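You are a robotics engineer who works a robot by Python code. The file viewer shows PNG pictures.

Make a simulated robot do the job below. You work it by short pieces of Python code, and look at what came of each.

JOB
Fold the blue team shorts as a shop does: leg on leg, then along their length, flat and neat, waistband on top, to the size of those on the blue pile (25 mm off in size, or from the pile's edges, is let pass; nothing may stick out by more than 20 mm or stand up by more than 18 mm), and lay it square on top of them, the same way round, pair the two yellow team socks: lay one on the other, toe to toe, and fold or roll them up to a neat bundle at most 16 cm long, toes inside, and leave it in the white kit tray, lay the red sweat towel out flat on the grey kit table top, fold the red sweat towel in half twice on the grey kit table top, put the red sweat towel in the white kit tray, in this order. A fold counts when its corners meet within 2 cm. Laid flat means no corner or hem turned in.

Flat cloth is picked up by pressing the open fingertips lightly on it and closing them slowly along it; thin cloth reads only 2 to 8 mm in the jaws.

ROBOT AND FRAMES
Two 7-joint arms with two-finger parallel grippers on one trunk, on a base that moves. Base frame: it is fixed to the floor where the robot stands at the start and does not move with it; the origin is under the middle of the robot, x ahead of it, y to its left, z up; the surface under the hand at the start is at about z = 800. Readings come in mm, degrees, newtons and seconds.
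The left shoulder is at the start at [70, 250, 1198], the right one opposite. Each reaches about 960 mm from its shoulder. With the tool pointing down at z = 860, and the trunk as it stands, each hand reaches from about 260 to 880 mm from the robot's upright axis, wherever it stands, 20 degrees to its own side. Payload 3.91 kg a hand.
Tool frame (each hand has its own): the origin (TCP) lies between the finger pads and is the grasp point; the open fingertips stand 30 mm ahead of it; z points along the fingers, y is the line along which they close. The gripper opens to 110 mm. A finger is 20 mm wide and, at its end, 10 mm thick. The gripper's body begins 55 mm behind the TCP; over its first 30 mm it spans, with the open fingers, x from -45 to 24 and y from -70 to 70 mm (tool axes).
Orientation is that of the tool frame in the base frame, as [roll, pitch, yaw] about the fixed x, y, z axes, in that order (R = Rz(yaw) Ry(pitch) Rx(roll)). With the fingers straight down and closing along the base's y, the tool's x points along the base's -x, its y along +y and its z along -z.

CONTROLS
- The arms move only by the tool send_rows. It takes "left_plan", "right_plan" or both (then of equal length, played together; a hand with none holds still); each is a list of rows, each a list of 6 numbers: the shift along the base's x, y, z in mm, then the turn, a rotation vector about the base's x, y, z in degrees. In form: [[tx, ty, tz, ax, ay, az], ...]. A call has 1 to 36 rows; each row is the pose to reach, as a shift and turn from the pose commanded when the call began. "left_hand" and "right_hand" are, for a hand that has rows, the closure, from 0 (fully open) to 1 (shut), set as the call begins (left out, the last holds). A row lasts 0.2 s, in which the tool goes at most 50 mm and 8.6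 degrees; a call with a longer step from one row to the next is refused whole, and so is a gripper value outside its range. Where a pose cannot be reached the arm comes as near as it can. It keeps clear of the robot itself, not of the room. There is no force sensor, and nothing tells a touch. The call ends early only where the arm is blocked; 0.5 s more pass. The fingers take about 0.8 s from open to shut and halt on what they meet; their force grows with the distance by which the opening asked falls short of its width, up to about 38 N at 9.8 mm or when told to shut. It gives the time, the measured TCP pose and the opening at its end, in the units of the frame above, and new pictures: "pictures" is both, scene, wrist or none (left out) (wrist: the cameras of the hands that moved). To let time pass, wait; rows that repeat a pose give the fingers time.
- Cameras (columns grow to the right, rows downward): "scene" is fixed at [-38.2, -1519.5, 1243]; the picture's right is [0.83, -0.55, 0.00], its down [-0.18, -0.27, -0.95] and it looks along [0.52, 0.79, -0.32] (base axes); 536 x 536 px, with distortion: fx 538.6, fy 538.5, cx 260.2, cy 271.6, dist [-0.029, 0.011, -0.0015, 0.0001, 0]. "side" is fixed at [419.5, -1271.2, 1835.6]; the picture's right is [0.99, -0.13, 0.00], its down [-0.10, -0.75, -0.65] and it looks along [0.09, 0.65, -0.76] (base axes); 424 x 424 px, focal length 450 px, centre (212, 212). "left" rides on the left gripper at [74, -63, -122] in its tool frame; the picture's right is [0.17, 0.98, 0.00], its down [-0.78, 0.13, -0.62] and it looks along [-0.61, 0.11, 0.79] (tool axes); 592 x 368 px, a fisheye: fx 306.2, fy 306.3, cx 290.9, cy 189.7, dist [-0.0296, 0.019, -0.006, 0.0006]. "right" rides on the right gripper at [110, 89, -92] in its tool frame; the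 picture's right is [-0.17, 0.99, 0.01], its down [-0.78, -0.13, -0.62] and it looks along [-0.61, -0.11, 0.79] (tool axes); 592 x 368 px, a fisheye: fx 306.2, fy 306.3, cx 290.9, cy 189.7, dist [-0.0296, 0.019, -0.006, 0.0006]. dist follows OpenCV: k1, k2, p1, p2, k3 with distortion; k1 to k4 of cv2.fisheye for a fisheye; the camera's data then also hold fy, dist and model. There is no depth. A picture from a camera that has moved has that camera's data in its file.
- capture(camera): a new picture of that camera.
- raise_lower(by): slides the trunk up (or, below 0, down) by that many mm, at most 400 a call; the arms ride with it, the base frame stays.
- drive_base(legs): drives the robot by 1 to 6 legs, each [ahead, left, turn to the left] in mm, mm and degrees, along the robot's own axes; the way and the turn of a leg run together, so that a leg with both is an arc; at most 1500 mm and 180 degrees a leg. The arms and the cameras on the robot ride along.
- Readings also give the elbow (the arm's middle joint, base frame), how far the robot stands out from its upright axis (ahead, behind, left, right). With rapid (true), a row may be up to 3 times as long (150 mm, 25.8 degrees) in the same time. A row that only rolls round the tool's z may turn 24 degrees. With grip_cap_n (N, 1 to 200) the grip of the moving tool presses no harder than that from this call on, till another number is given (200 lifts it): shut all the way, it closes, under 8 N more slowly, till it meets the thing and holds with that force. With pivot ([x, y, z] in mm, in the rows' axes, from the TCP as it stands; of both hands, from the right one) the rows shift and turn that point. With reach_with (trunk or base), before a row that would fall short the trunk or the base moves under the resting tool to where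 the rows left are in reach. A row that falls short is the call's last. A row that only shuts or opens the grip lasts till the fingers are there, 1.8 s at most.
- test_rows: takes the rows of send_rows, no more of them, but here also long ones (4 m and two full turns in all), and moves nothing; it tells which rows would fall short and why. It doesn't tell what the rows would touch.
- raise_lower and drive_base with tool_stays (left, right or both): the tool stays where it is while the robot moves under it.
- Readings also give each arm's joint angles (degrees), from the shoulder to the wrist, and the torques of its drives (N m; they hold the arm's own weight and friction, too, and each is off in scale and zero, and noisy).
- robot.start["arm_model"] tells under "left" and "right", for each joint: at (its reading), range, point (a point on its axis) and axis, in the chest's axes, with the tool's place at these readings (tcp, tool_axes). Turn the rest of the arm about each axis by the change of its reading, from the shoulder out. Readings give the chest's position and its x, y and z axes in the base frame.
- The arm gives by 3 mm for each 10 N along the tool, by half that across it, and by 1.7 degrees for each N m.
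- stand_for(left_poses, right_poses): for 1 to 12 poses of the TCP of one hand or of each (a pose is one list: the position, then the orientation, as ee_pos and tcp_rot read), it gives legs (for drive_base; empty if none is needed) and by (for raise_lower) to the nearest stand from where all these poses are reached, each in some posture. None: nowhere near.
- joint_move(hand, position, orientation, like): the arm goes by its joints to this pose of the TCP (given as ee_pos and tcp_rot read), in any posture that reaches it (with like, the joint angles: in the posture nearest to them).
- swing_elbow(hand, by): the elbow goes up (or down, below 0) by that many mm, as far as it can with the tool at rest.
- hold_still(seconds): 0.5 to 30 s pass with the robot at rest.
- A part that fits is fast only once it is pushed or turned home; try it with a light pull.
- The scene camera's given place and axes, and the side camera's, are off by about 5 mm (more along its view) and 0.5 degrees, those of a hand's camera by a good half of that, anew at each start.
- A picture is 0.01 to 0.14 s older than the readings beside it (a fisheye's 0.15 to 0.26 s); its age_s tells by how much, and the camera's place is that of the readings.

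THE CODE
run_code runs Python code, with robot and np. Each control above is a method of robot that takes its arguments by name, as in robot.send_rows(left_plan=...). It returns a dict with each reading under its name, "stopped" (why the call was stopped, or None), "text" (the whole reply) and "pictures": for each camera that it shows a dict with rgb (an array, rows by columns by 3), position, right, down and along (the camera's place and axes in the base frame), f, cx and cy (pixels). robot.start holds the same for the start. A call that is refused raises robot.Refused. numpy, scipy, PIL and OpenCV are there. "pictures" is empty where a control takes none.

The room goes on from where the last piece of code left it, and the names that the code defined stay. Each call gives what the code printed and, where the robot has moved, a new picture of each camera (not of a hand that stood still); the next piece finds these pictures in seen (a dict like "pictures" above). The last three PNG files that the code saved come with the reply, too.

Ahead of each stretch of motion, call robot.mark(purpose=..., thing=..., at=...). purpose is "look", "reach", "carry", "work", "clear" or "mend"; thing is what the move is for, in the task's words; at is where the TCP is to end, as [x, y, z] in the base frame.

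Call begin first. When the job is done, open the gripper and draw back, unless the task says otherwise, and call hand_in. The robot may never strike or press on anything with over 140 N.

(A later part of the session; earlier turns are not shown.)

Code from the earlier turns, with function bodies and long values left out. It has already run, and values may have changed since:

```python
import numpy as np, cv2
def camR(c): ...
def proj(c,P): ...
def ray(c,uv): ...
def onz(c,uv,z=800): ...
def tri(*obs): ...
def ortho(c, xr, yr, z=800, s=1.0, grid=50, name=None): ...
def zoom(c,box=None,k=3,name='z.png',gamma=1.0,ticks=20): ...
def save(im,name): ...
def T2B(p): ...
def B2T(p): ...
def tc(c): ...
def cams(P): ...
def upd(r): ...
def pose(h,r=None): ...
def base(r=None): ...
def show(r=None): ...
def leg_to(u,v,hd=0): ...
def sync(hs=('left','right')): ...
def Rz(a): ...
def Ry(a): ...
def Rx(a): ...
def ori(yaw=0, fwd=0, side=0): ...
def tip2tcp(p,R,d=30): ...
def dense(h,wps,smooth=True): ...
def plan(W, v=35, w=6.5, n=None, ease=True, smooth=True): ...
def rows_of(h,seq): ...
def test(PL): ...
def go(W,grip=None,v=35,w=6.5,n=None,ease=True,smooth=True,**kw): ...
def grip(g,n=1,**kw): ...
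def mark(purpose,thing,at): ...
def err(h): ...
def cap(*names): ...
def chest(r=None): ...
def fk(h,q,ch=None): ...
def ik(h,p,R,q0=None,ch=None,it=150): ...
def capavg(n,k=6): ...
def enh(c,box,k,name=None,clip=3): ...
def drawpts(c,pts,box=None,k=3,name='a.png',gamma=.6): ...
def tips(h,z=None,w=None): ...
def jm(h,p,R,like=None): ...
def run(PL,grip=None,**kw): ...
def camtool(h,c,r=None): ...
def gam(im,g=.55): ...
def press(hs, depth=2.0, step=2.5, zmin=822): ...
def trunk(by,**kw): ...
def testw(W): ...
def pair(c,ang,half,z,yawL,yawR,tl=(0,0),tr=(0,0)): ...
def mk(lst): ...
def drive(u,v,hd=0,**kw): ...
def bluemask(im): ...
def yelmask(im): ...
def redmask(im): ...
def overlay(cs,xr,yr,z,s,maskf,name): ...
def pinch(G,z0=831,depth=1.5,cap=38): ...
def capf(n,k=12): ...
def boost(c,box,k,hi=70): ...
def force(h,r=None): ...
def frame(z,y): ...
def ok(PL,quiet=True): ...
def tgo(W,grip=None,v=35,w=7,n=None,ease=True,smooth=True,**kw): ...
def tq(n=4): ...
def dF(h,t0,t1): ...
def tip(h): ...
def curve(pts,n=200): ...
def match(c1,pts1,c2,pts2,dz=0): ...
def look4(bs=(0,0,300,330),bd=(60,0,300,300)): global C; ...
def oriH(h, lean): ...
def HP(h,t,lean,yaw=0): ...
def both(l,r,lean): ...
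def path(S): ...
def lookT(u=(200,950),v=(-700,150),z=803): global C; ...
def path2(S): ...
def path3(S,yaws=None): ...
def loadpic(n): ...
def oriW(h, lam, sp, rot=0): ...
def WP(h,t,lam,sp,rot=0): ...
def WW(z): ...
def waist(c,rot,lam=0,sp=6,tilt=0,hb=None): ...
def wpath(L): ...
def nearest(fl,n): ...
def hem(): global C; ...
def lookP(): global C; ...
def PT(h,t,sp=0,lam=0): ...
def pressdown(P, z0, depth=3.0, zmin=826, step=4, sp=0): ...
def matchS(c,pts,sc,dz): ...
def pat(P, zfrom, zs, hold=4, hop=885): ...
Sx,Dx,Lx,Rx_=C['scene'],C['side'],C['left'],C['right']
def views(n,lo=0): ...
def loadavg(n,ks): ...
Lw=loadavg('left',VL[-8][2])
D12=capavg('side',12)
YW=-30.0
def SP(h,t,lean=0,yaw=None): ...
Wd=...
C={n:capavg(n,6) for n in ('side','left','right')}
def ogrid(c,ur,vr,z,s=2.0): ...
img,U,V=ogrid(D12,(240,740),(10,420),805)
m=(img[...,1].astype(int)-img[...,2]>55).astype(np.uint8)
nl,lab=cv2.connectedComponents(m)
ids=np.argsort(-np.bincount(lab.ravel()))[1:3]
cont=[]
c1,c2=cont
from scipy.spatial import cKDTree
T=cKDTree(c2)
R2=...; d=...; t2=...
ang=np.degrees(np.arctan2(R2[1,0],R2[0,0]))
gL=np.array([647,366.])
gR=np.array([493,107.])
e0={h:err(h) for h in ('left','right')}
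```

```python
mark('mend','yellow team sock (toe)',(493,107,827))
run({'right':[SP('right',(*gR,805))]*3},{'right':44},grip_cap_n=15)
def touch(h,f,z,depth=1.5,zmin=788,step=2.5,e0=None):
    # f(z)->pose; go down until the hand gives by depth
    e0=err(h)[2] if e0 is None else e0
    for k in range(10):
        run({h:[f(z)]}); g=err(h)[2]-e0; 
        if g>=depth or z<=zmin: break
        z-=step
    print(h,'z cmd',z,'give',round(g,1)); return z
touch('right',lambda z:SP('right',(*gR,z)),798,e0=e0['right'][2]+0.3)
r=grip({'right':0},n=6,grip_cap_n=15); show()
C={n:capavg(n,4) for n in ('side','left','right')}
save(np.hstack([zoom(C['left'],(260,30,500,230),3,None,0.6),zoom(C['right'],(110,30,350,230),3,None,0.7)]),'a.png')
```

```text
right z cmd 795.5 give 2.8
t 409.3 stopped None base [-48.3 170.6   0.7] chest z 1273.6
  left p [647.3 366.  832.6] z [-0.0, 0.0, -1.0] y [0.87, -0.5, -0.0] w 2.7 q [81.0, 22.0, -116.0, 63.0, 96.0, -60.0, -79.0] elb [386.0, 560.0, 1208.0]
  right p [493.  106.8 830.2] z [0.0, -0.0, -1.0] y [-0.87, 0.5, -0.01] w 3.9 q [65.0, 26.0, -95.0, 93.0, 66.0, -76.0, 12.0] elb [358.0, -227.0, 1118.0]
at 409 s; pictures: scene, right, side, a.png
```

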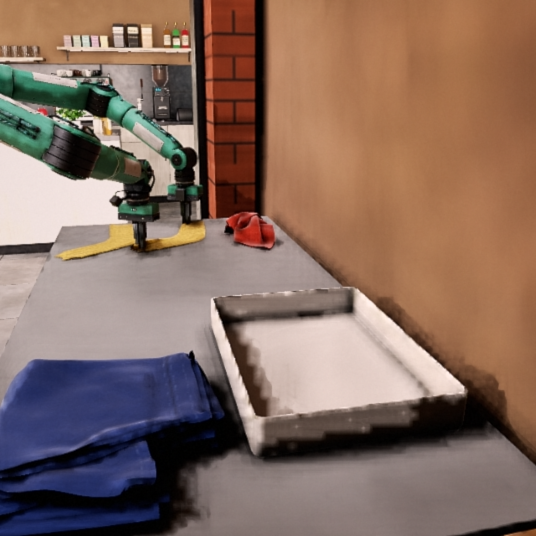

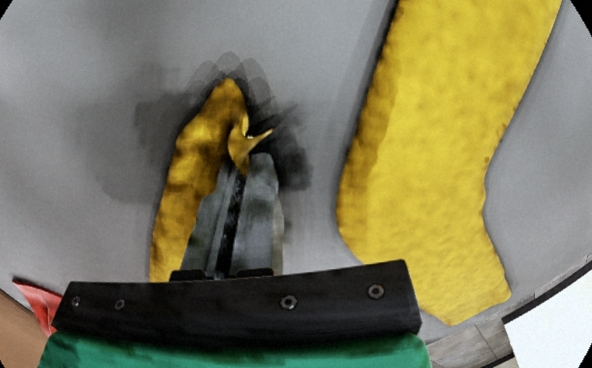

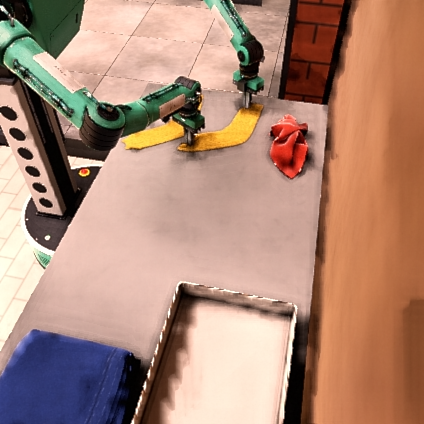

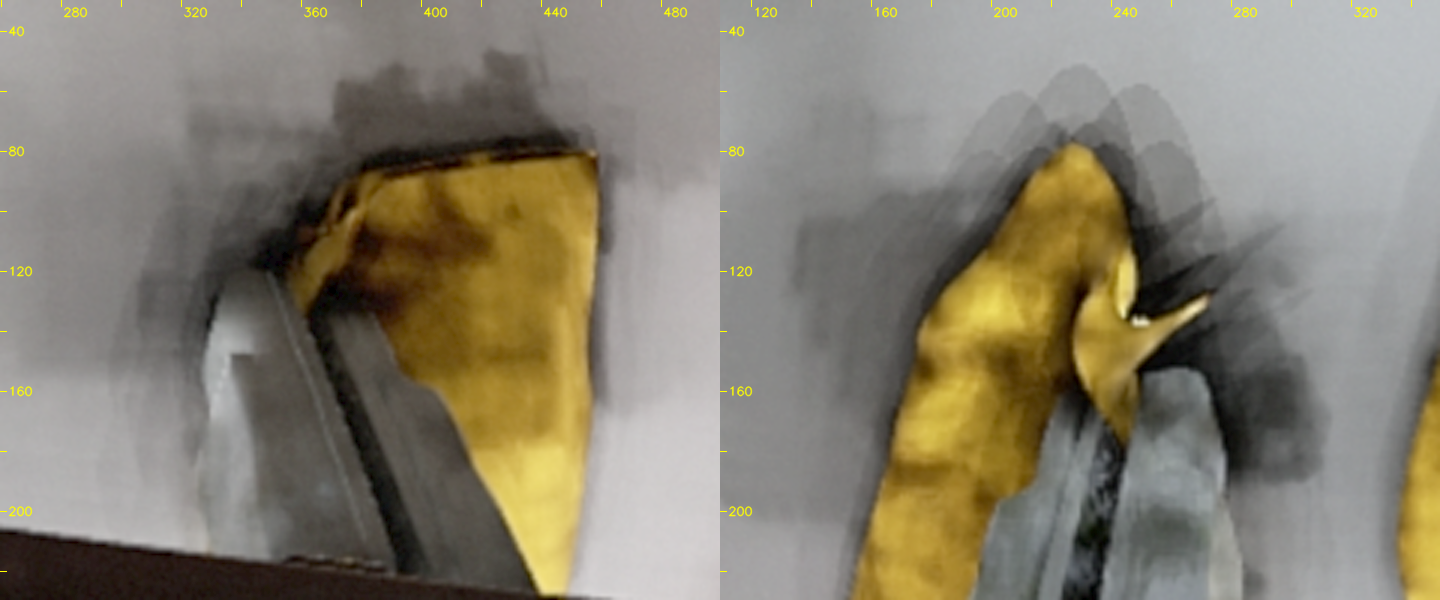

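```python
cuffo=onz(C['left'],np.array([459,81.]),803)[0]; print('outer cuff corner',cuffo)
n1=np.array([np.cos(np.radians(YW)),np.sin(np.radians(YW))])
mL=gL+n1*max(0,(np.array([719,388])-cuffo[:2])@n1); mR=gR+n1*20
fL=R2@mL+t2; fR=R2@mR+t2; n2=R2@n1; YW2=YW+ang; print(mL,mR,fL,fR,np.linalg.norm(fL-fR),np.linalg.norm(gL-gR))
def SS(off,z,lean=0,s=1.0):
    # s: 0 at the pick place, 1 at the lay place; off along the trailing direction
    l=gL*(1-s)+fL*s+n2*off; r=gR*(1-s)+fR*s+n2*off; y=YW+ang*s
    return SP('left',(*l,z),lean,y),SP('right',(*r,z),lean,y)
def spath(L):
    ws=[SS(*a) for a in L]; return {'left':[w[0] for w in ws],'right':[w[1] for w in ws]}
mark('carry','yellow team sock (onto the other)',(*(fL+fR)/2,840))
tgo(spath([(10,850,0,0),(50,960,0,0.1),(125,965,0,1)]),v=30); show()
C={n:capavg(n,6) for n in ('scene','side','left','right')}
zoom(C['scene'],(30,130,230,280),5,'a.png',0.9); zoom(C['side'],(100,20,300,170),5,'b.png',1.0)
save(np.vstack([gam(C['left']['rgb'],0.8),gam(C['right']['rgb'],0.8)]),'c.png')
```

```text
outer cuff corner [715.1 384.5 803. ]
[648.4 365.2] [510.3  97. ] [407.  371.2] [306.9  86.6] 301.6502261692203 301.3254055004324
t 412.5 stopped None base [-48.4 170.6   0.7] chest z 1272.4
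  left p [523.3 323.9 995.2] z [-0.0, -0.0, -1.0] y [0.93, -0.38, 0.0] w 2.7 q [100.0, 32.0, -117.0, 101.0, 95.0, -67.0, -47.0] elb [355.0, 627.0, 1327.0]
  right p [422.4  39.  996.6] z [0.0, 0.0, -1.0] y [-0.93, 0.38, -0.0] w 3.5 q [77.0, 41.0, -88.0, 120.0, 77.0, -89.0, 12.0] elb [330.0, -321.0, 1201.0]
at 413 s; pictures: scene, right, left, side, a.png, b.png, c.png
```

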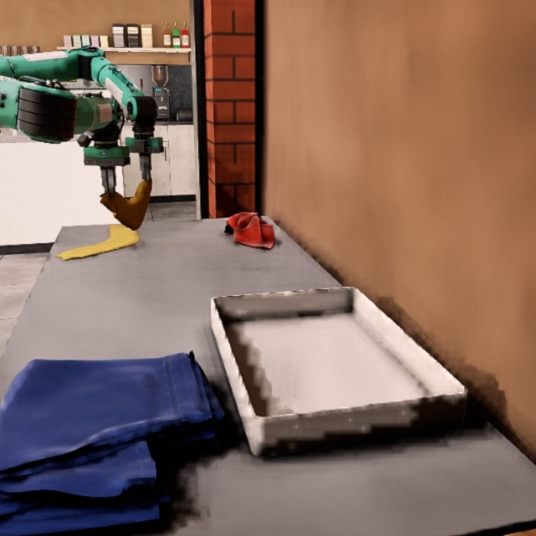

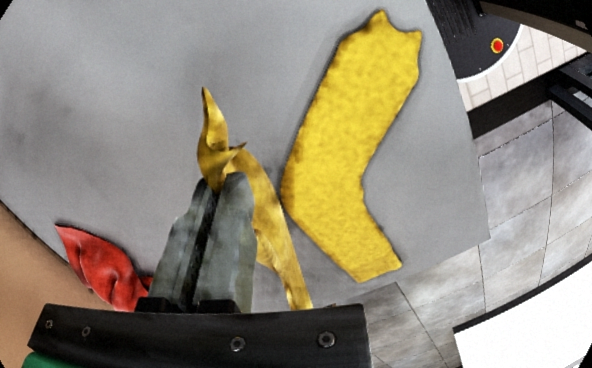

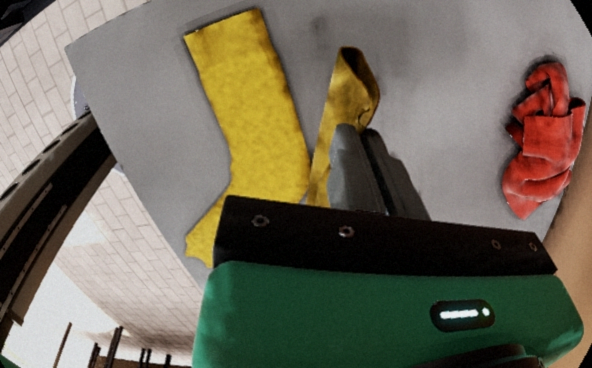

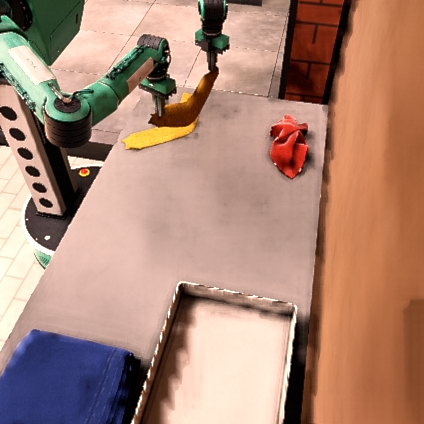

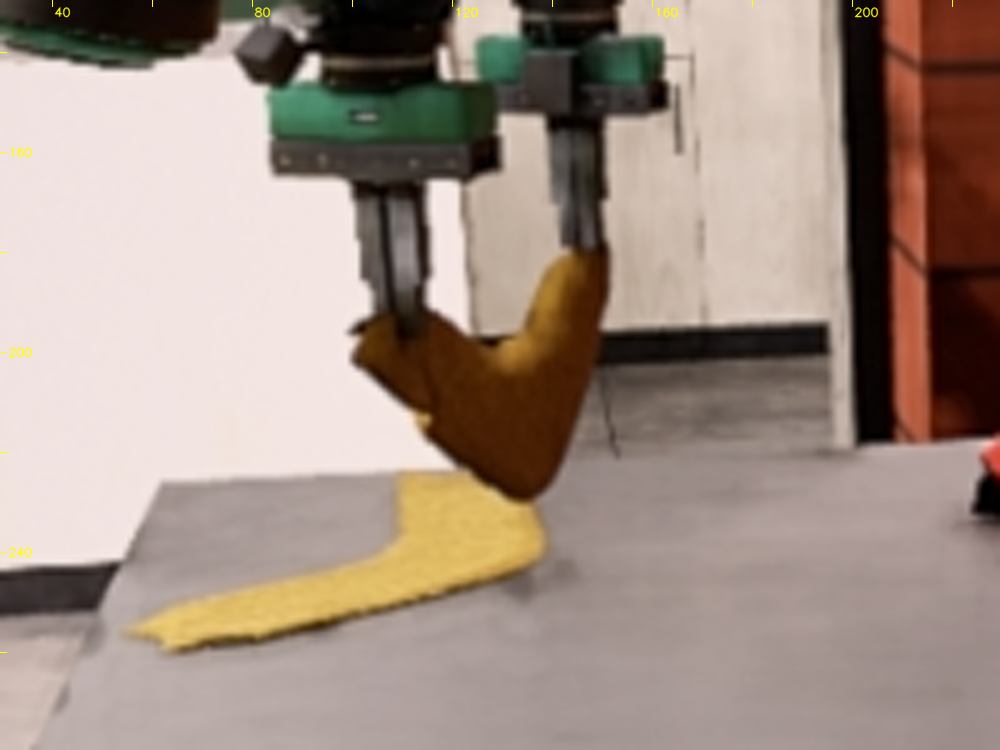

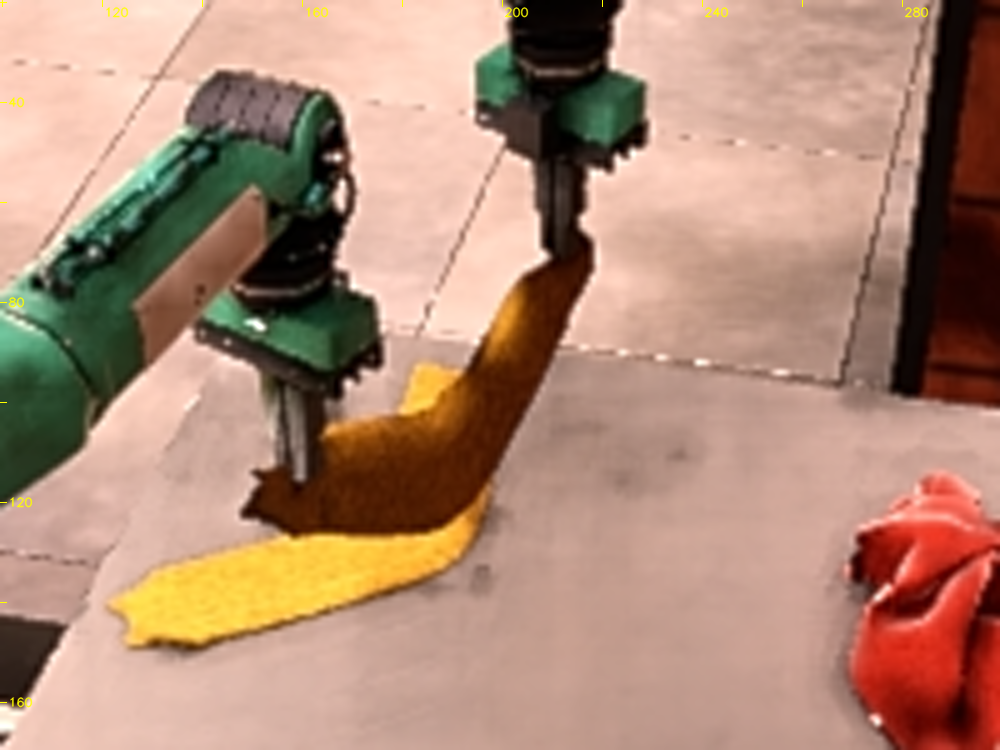

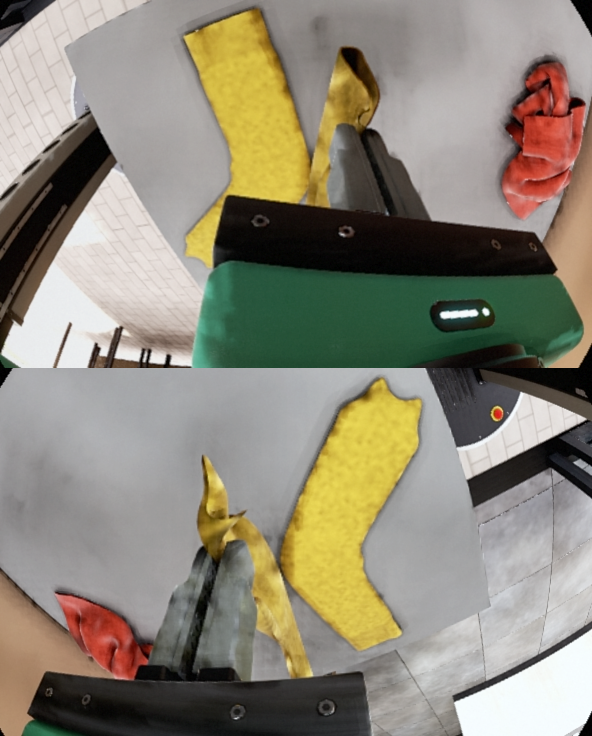

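```python
tgo(spath([(142,957,0,1),(128,936,-4,1),(65,875,-20,1),(3,816,-35,1)]),v=20); show()
C={n:capavg(n,6) for n in ('scene','side','left','right')}
save(np.hstack([ortho(C[n],(230,530),(0,430),805,1.4,50,None) for n in ('side','left','right')]),'a.png')
save(np.hstack([zoom(C['left'],(200,0,520,260),2,None,0.7),zoom(C['right'],(120,0,440,260),2,None,0.7)]),'b.png')
zoom(C['side'],(100,70,230,170),8,'c.png',1.0)
```

```text
t 416.8 stopped None base [-48.4 170.6   0.7] chest z 1272.0
  left p [393.8 376.3 840.6] z [0.53, -0.22, -0.82] y [0.76, -0.31, 0.58] w 2.7 q [72.0, 53.0, -123.0, 126.0, 9.0, -52.0, -3.0] elb [251.0, 735.0, 1186.0]
  right p [293.9  91.5 841.5] z [0.53, -0.22, -0.82] y [-0.76, 0.31, -0.58] w 3.5 q [58.0, 21.0, -116.0, 126.0, 20.0, -108.0, 47.0] elb [342.0, -199.0, 1066.0]
at 417 s; pictures: scene, right, left, side, a.png, b.png, c.png
```

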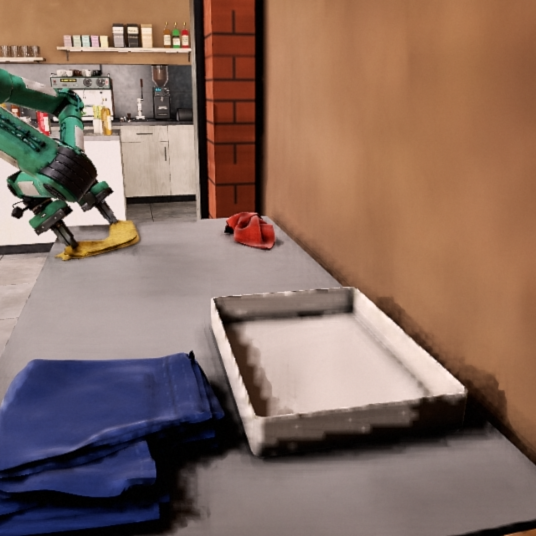

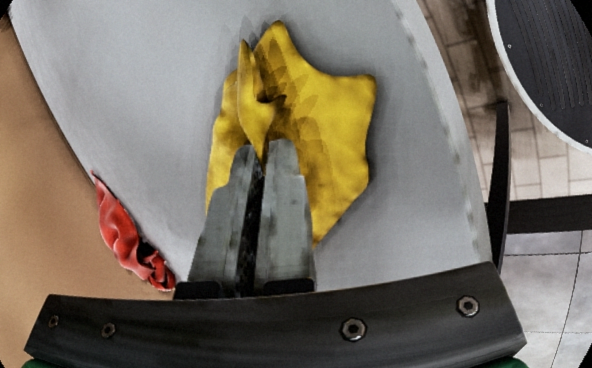

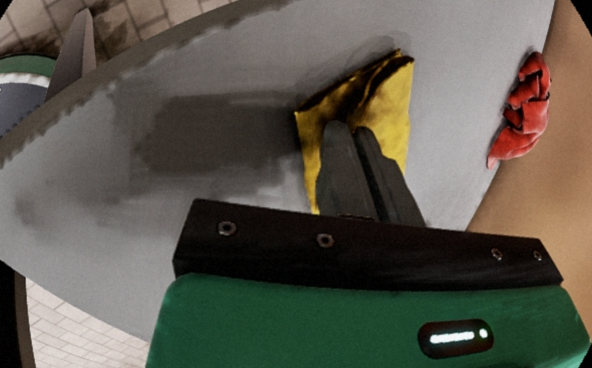

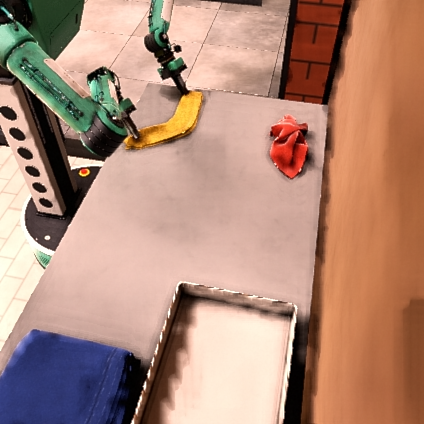

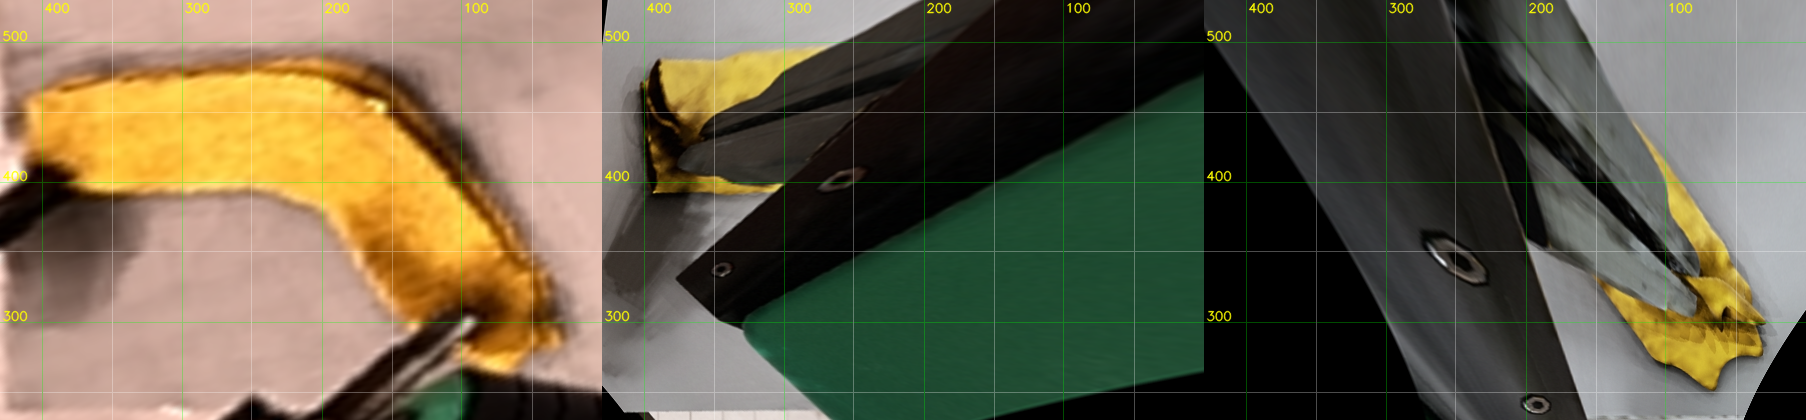

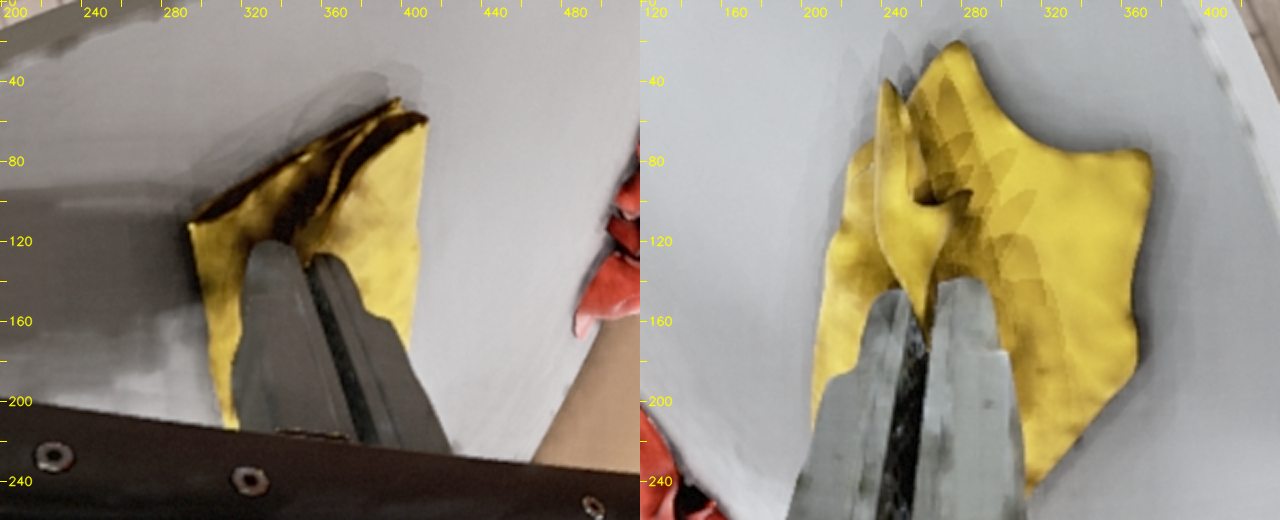

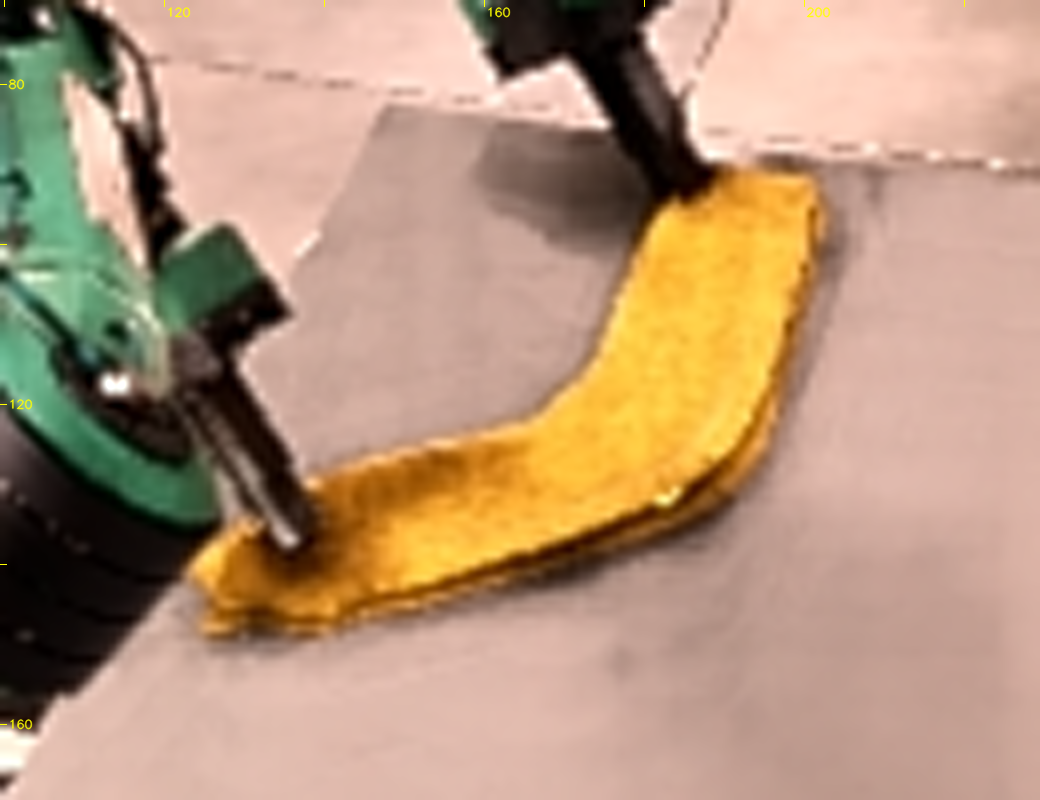

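```python
mark('clear','yellow team sock',(*(fL+fR)/2-n2*30,930))
grip({'left':22,'right':30},n=3,grip_cap_n=38)
tgo(spath([(-20,832,-30,1),(-25,895,-10,1)]),v=25); show()
C={n:capavg(n,6) for n in ('scene','side','left','right')}
save(np.hstack([ortho(C[n],(230,530),(0,430),806,1.4,50,None) for n in ('side','left','right')]),'a.png')
save(np.hstack([zoom(C['left'],(200,0,520,260),2,None,0.7),zoom(C['right'],(120,0,440,260),2,None,0.7)]),'b.png')
zoom(C['scene'],(40,205,160,275),8,'c.png',1.0)
```

```text
t 419.9 stopped None base [-48.4 170.6   0.7] chest z 1272.0
  left p [379.4 382.3 925.2] z [0.16, -0.07, -0.98] y [0.91, -0.37, 0.18] w 21.4 q [92.0, 50.0, -122.0, 129.0, 60.0, -61.0, -26.0] elb [279.0, 724.0, 1271.0]
  right p [278.   98.1 925.9] z [0.16, -0.06, -0.98] y [-0.91, 0.37, -0.18] w 29.6 q [62.0, 29.0, -97.0, 135.0, 50.0, -100.0, 39.0] elb [340.0, -247.0, 1101.0]
at 420 s; pictures: scene, right, left, side, a.png, b.png, c.png
```

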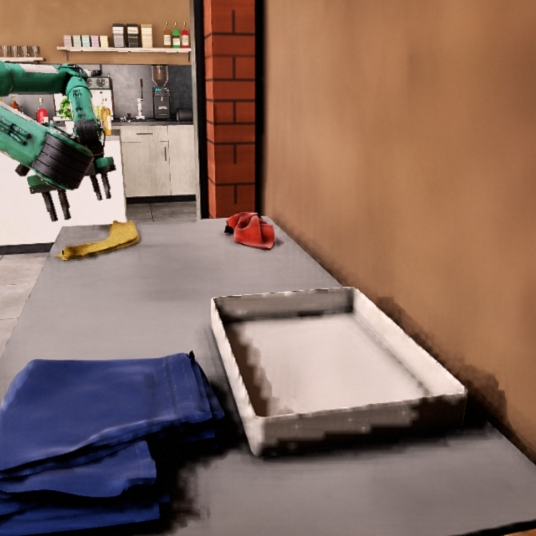

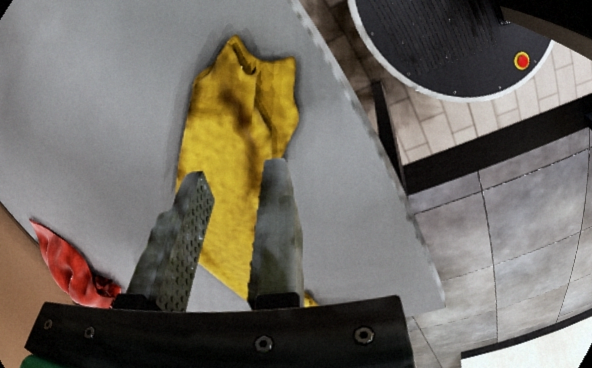

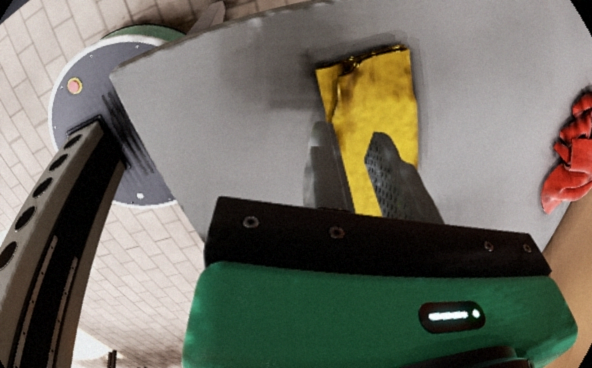

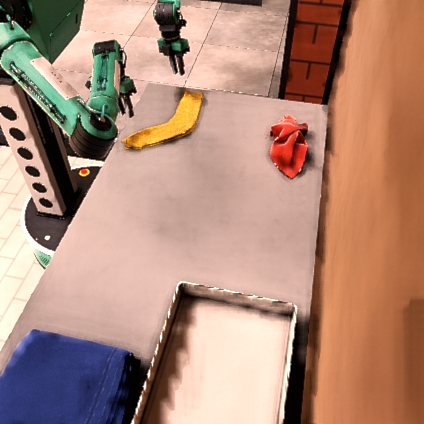

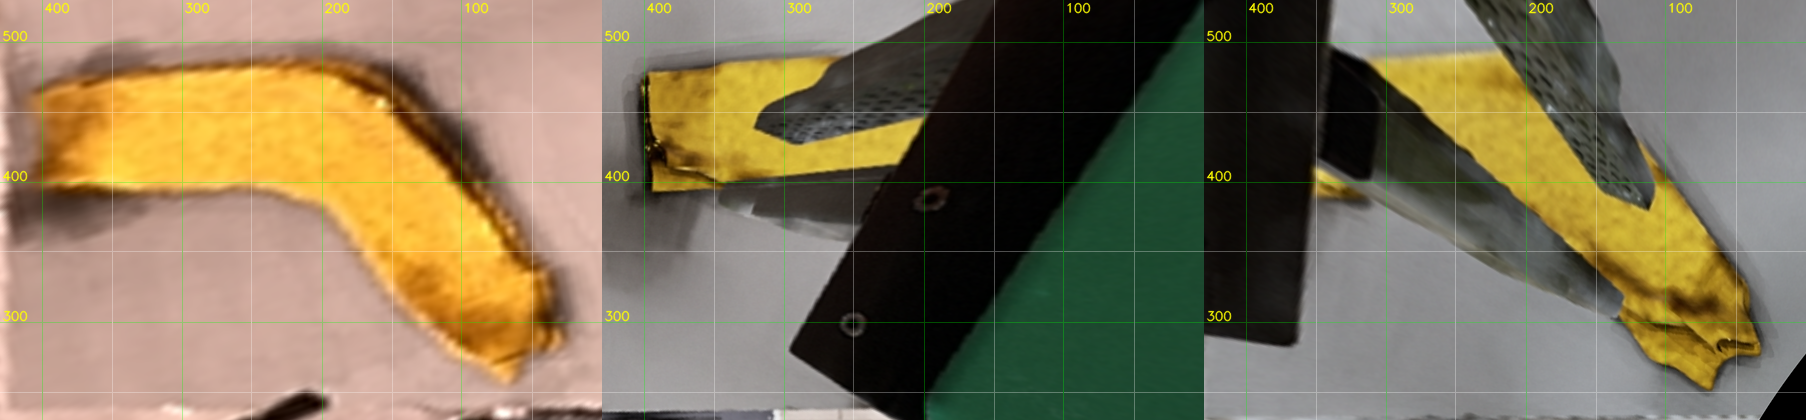

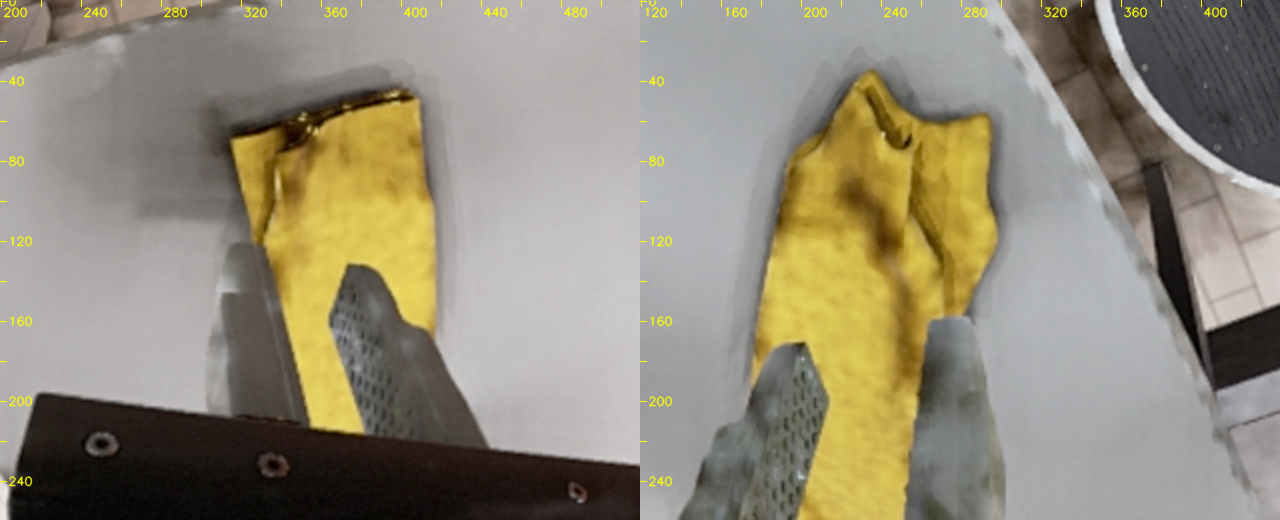

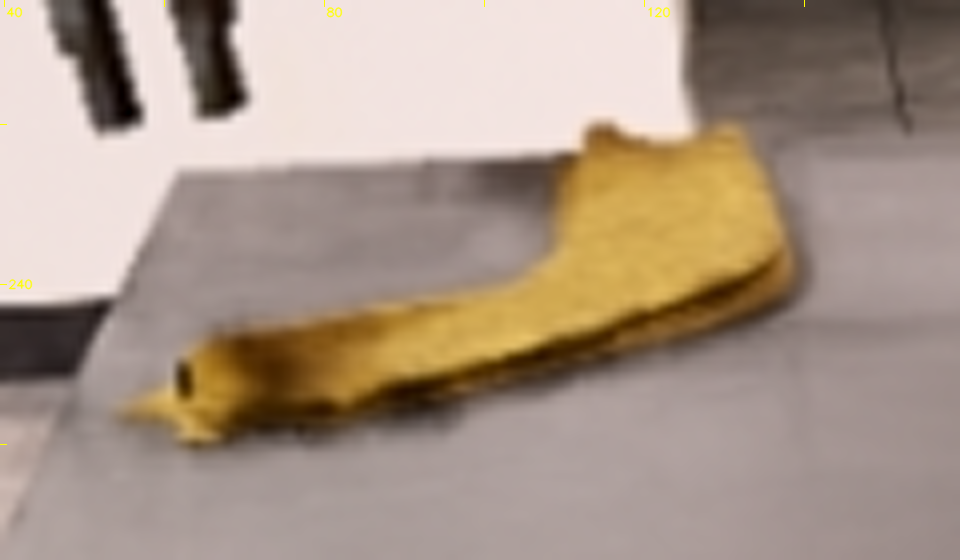

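```python
df=np.array([0.77,0.64]); df/=np.linalg.norm(df); YF=np.degrees(np.arctan2(df[1],df[0]))
notch=np.array([277,55.]); gT=notch+df*12
mark('reach','yellow team socks (toes)',(*gT,828))
tgo({'right':[SP('right',(*(gT+[0,10]),865),0,YF-15),SP('right',(*gT,835),0,YF)],'left':[SP('left',(410,385,915),0,-12),SP('left',(430,385,925),0,0)]},grip={'right':54,'left':44},w=9)
c=capavg('right',4); drawpts(c,tips('right',801),(120,20,440,260),3,'a.png',0.8)
save(ortho(c,(230,400),(0,170),804,3,50,None),'b.png'); show()
```

```text
t 422.2 stopped None base [-48.4 170.6   0.7] chest z 1273.2
  left p [430.5 384.4 956. ] z [-0.0, -0.0, -1.0] y [1.0, -0.0, -0.0] w 43.7 q [96.0, 46.0, -118.0, 118.0, 82.0, -67.0, -18.0] elb [302.0, 701.0, 1294.0]
  right p [286.1  61.5 866.2] z [-0.0, -0.0, -1.0] y [-0.77, -0.64, 0.0] w 53.8 q [69.0, 36.0, -109.0, 129.0, 56.0, -78.0, -30.0] elb [332.0, -295.0, 1146.0]
at 422 s; pictures: scene, right, left, side, a.png, b.png
```

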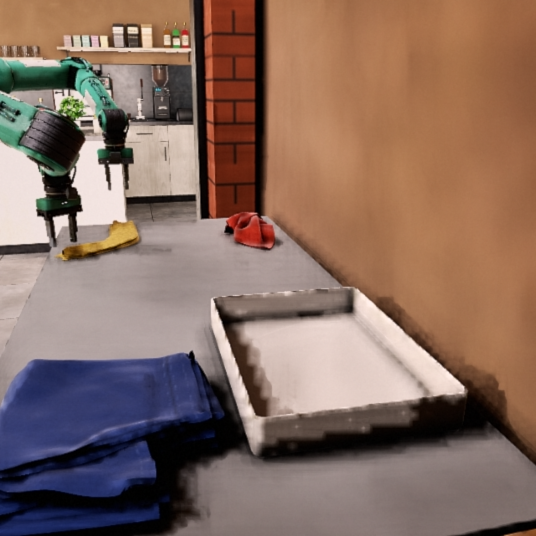

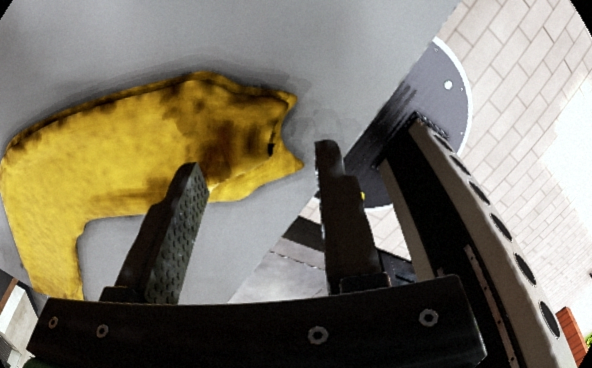

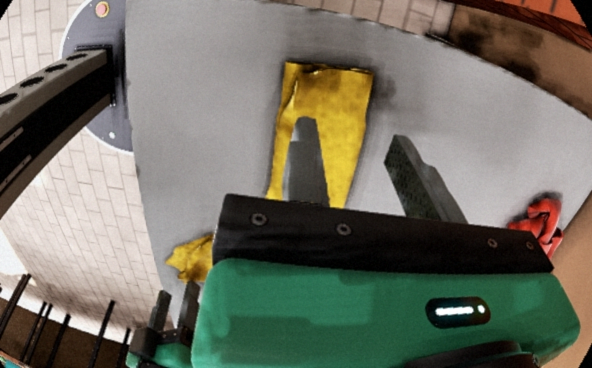

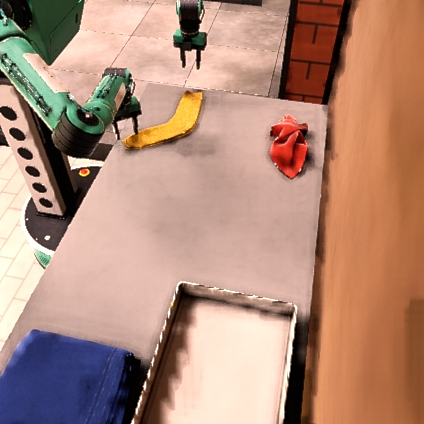

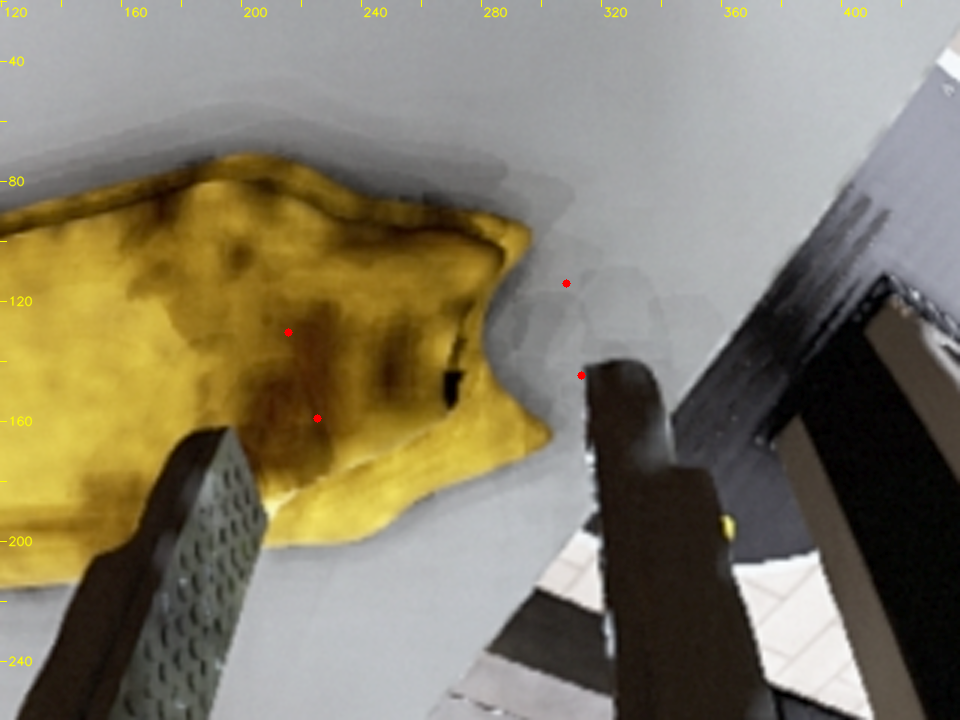

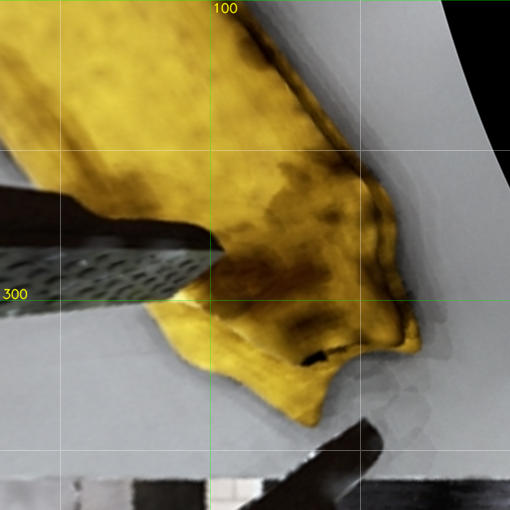

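```python
gT=notch+df*15
f=lambda z:SP('right',(*gT,z),-7,YF)
go({'right':[f(812)]},grip={'right':48}); ez=err('right')[2]
touch('right',f,802,depth=1.2,e0=ez,step=2)
PL={'right':[f(tip('right')[2]-d) for d in (0.3,0.6,1,1.4,1.6,1.6)]}
run(PL,{'right':0},grip_cap_n=20); show(); print(err('right'))
C={n:capavg(n,6) for n in ('side','left','right')}
save(np.hstack([ortho(C[n],(230,530),(0,430),806,1.4,50,None) for n in ('side','left','right')]),'a.png')
zoom(C['right'],(120,20,440,260),3,'b.png',0.7)
```

```text
right z cmd 798 give 2.8
t 427.7 stopped None base [-48.4 170.6   0.7] chest z 1273.3
  left p [430.2 384.3 955.9] z [-0.0, -0.0, -1.0] y [1.0, -0.0, -0.0] w 43.7 q [96.0, 46.0, -118.0, 118.0, 82.0, -67.0, -18.0] elb [302.0, 701.0, 1294.0]
  right p [285.4  62.4 830.8] z [0.1, 0.08, -0.99] y [-0.76, -0.63, -0.13] w 5.1 q [64.0, 38.0, -112.0, 128.0, 42.0, -73.0, -28.0] elb [312.0, -307.0, 1122.0]
[-0.3  0.1  4.6]
at 428 s; pictures: scene, right, side, a.png, b.png
```

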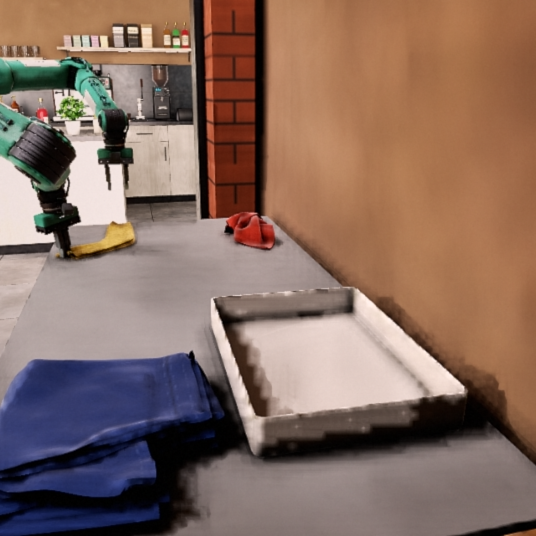

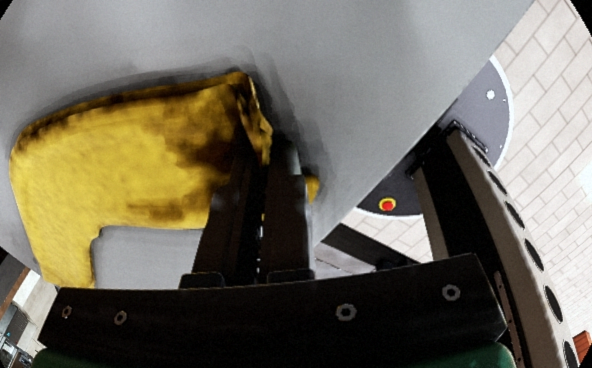

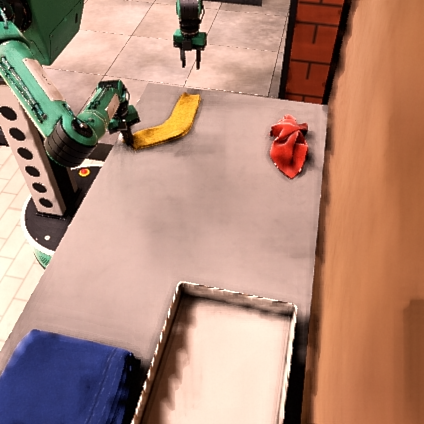

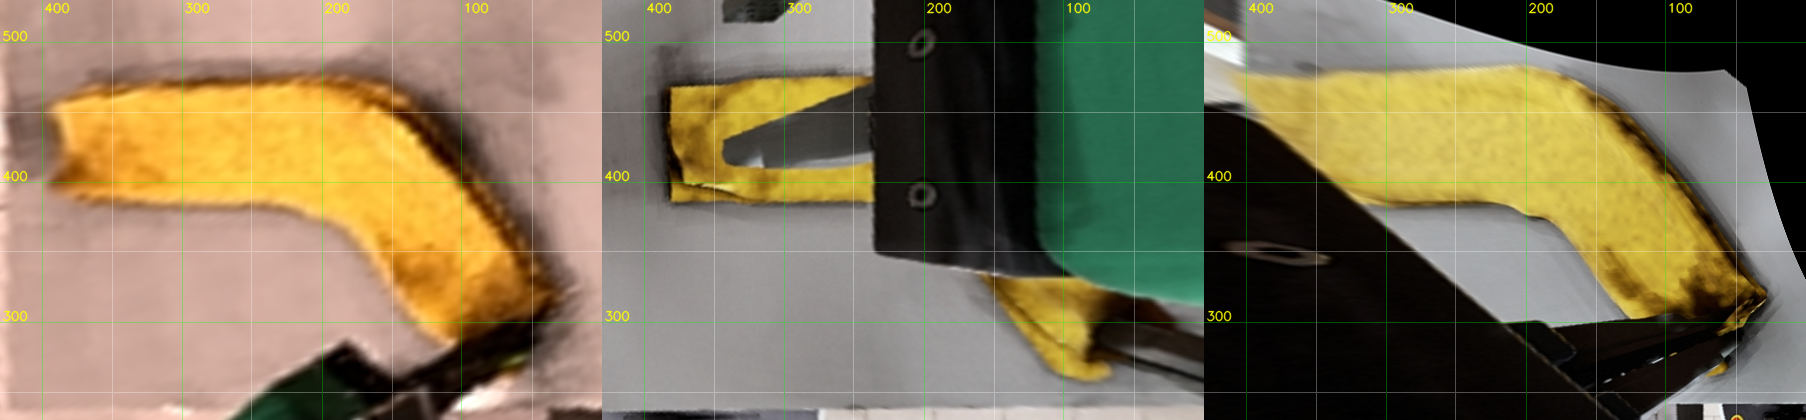

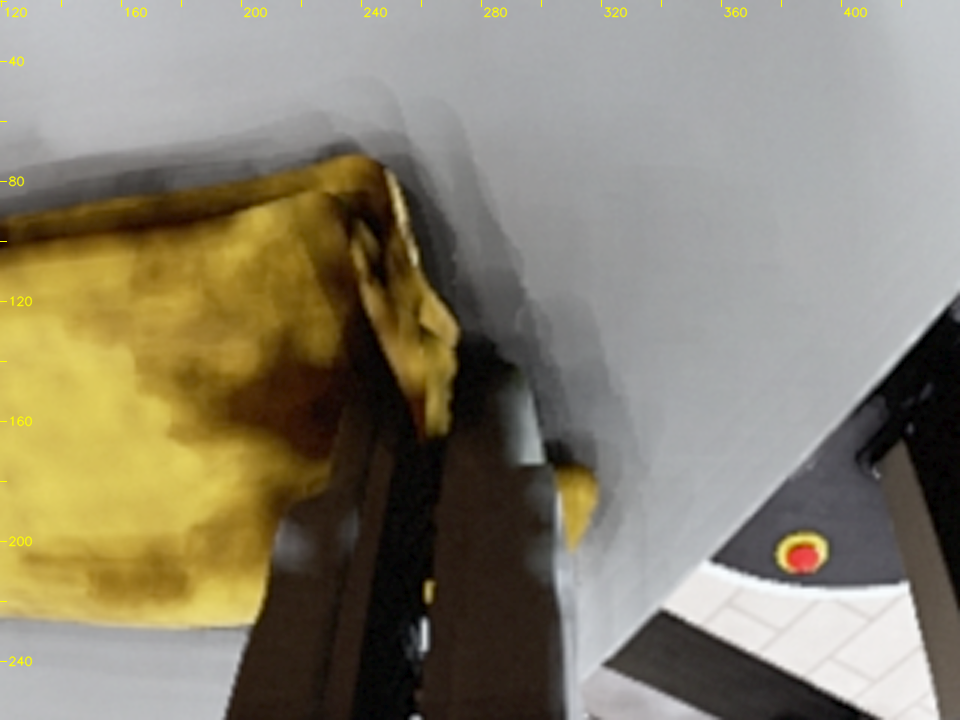

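```python
import inspect
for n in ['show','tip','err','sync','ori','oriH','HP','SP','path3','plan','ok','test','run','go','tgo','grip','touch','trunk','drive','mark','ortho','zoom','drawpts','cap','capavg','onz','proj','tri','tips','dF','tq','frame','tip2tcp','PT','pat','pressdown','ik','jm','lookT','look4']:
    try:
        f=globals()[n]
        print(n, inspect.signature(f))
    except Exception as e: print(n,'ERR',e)
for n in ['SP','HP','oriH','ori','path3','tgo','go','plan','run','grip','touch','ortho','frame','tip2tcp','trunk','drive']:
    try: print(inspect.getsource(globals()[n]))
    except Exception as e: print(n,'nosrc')
show()
```

```text
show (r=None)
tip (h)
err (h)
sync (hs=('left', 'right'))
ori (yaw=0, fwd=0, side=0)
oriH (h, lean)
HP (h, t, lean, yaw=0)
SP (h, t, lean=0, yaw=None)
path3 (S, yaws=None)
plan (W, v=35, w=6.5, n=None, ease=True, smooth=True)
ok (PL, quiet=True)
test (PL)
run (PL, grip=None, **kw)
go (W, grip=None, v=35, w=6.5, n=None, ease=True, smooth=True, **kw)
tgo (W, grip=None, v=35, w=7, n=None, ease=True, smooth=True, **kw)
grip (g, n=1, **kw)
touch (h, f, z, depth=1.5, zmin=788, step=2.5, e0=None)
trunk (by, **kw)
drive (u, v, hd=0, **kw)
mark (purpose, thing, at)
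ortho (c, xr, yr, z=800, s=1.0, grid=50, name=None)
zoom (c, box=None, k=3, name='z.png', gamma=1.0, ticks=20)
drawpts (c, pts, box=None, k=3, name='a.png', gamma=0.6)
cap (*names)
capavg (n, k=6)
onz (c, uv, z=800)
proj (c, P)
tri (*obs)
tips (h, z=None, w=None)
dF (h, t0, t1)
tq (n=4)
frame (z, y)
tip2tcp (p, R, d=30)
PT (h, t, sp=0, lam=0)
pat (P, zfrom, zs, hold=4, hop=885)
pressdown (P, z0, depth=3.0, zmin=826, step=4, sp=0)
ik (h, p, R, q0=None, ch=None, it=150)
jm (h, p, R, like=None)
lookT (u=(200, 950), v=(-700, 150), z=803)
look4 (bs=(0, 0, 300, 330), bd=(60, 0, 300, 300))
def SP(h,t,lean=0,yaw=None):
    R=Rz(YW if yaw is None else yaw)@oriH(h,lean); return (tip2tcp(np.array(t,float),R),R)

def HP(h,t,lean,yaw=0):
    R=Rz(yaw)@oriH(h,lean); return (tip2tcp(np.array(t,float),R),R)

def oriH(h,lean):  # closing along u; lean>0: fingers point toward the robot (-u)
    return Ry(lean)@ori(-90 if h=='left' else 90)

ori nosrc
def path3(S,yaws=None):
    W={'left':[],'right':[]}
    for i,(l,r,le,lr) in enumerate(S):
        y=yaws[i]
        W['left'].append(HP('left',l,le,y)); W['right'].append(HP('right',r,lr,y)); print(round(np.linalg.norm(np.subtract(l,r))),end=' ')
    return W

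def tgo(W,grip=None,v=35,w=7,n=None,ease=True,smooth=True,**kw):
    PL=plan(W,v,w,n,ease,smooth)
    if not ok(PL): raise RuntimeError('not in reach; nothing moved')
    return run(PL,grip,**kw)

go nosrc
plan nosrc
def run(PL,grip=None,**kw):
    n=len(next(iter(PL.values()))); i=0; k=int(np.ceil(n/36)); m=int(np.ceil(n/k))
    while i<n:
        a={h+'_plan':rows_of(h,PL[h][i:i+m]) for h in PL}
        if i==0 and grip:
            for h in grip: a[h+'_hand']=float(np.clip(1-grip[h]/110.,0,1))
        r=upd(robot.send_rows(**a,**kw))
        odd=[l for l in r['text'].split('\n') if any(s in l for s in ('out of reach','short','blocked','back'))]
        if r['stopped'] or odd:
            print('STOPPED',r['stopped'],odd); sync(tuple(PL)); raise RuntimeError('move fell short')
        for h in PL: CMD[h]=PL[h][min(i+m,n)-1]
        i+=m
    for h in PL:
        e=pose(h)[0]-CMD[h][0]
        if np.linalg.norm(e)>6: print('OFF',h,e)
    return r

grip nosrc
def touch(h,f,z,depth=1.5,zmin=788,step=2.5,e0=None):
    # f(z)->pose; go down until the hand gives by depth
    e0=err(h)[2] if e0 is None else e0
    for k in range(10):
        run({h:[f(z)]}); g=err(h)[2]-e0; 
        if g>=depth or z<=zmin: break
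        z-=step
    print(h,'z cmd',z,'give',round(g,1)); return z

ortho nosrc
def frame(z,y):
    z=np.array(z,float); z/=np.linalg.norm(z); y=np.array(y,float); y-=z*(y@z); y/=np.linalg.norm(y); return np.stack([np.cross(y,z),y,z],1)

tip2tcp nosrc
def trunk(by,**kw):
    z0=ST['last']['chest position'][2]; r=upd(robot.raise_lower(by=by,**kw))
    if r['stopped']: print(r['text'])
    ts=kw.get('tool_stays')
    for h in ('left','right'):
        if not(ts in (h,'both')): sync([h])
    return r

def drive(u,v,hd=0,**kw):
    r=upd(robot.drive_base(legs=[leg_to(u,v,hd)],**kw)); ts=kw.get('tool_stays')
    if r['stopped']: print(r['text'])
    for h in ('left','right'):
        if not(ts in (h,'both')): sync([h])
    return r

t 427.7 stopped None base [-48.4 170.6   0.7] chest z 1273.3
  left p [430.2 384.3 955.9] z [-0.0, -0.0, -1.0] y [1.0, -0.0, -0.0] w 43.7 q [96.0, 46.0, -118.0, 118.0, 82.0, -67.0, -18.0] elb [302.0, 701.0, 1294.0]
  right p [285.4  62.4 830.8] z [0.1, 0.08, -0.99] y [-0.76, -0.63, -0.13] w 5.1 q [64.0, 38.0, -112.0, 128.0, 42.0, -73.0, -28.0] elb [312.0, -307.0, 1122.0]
at 428 s; pictures: none, as the robot has not moved
```

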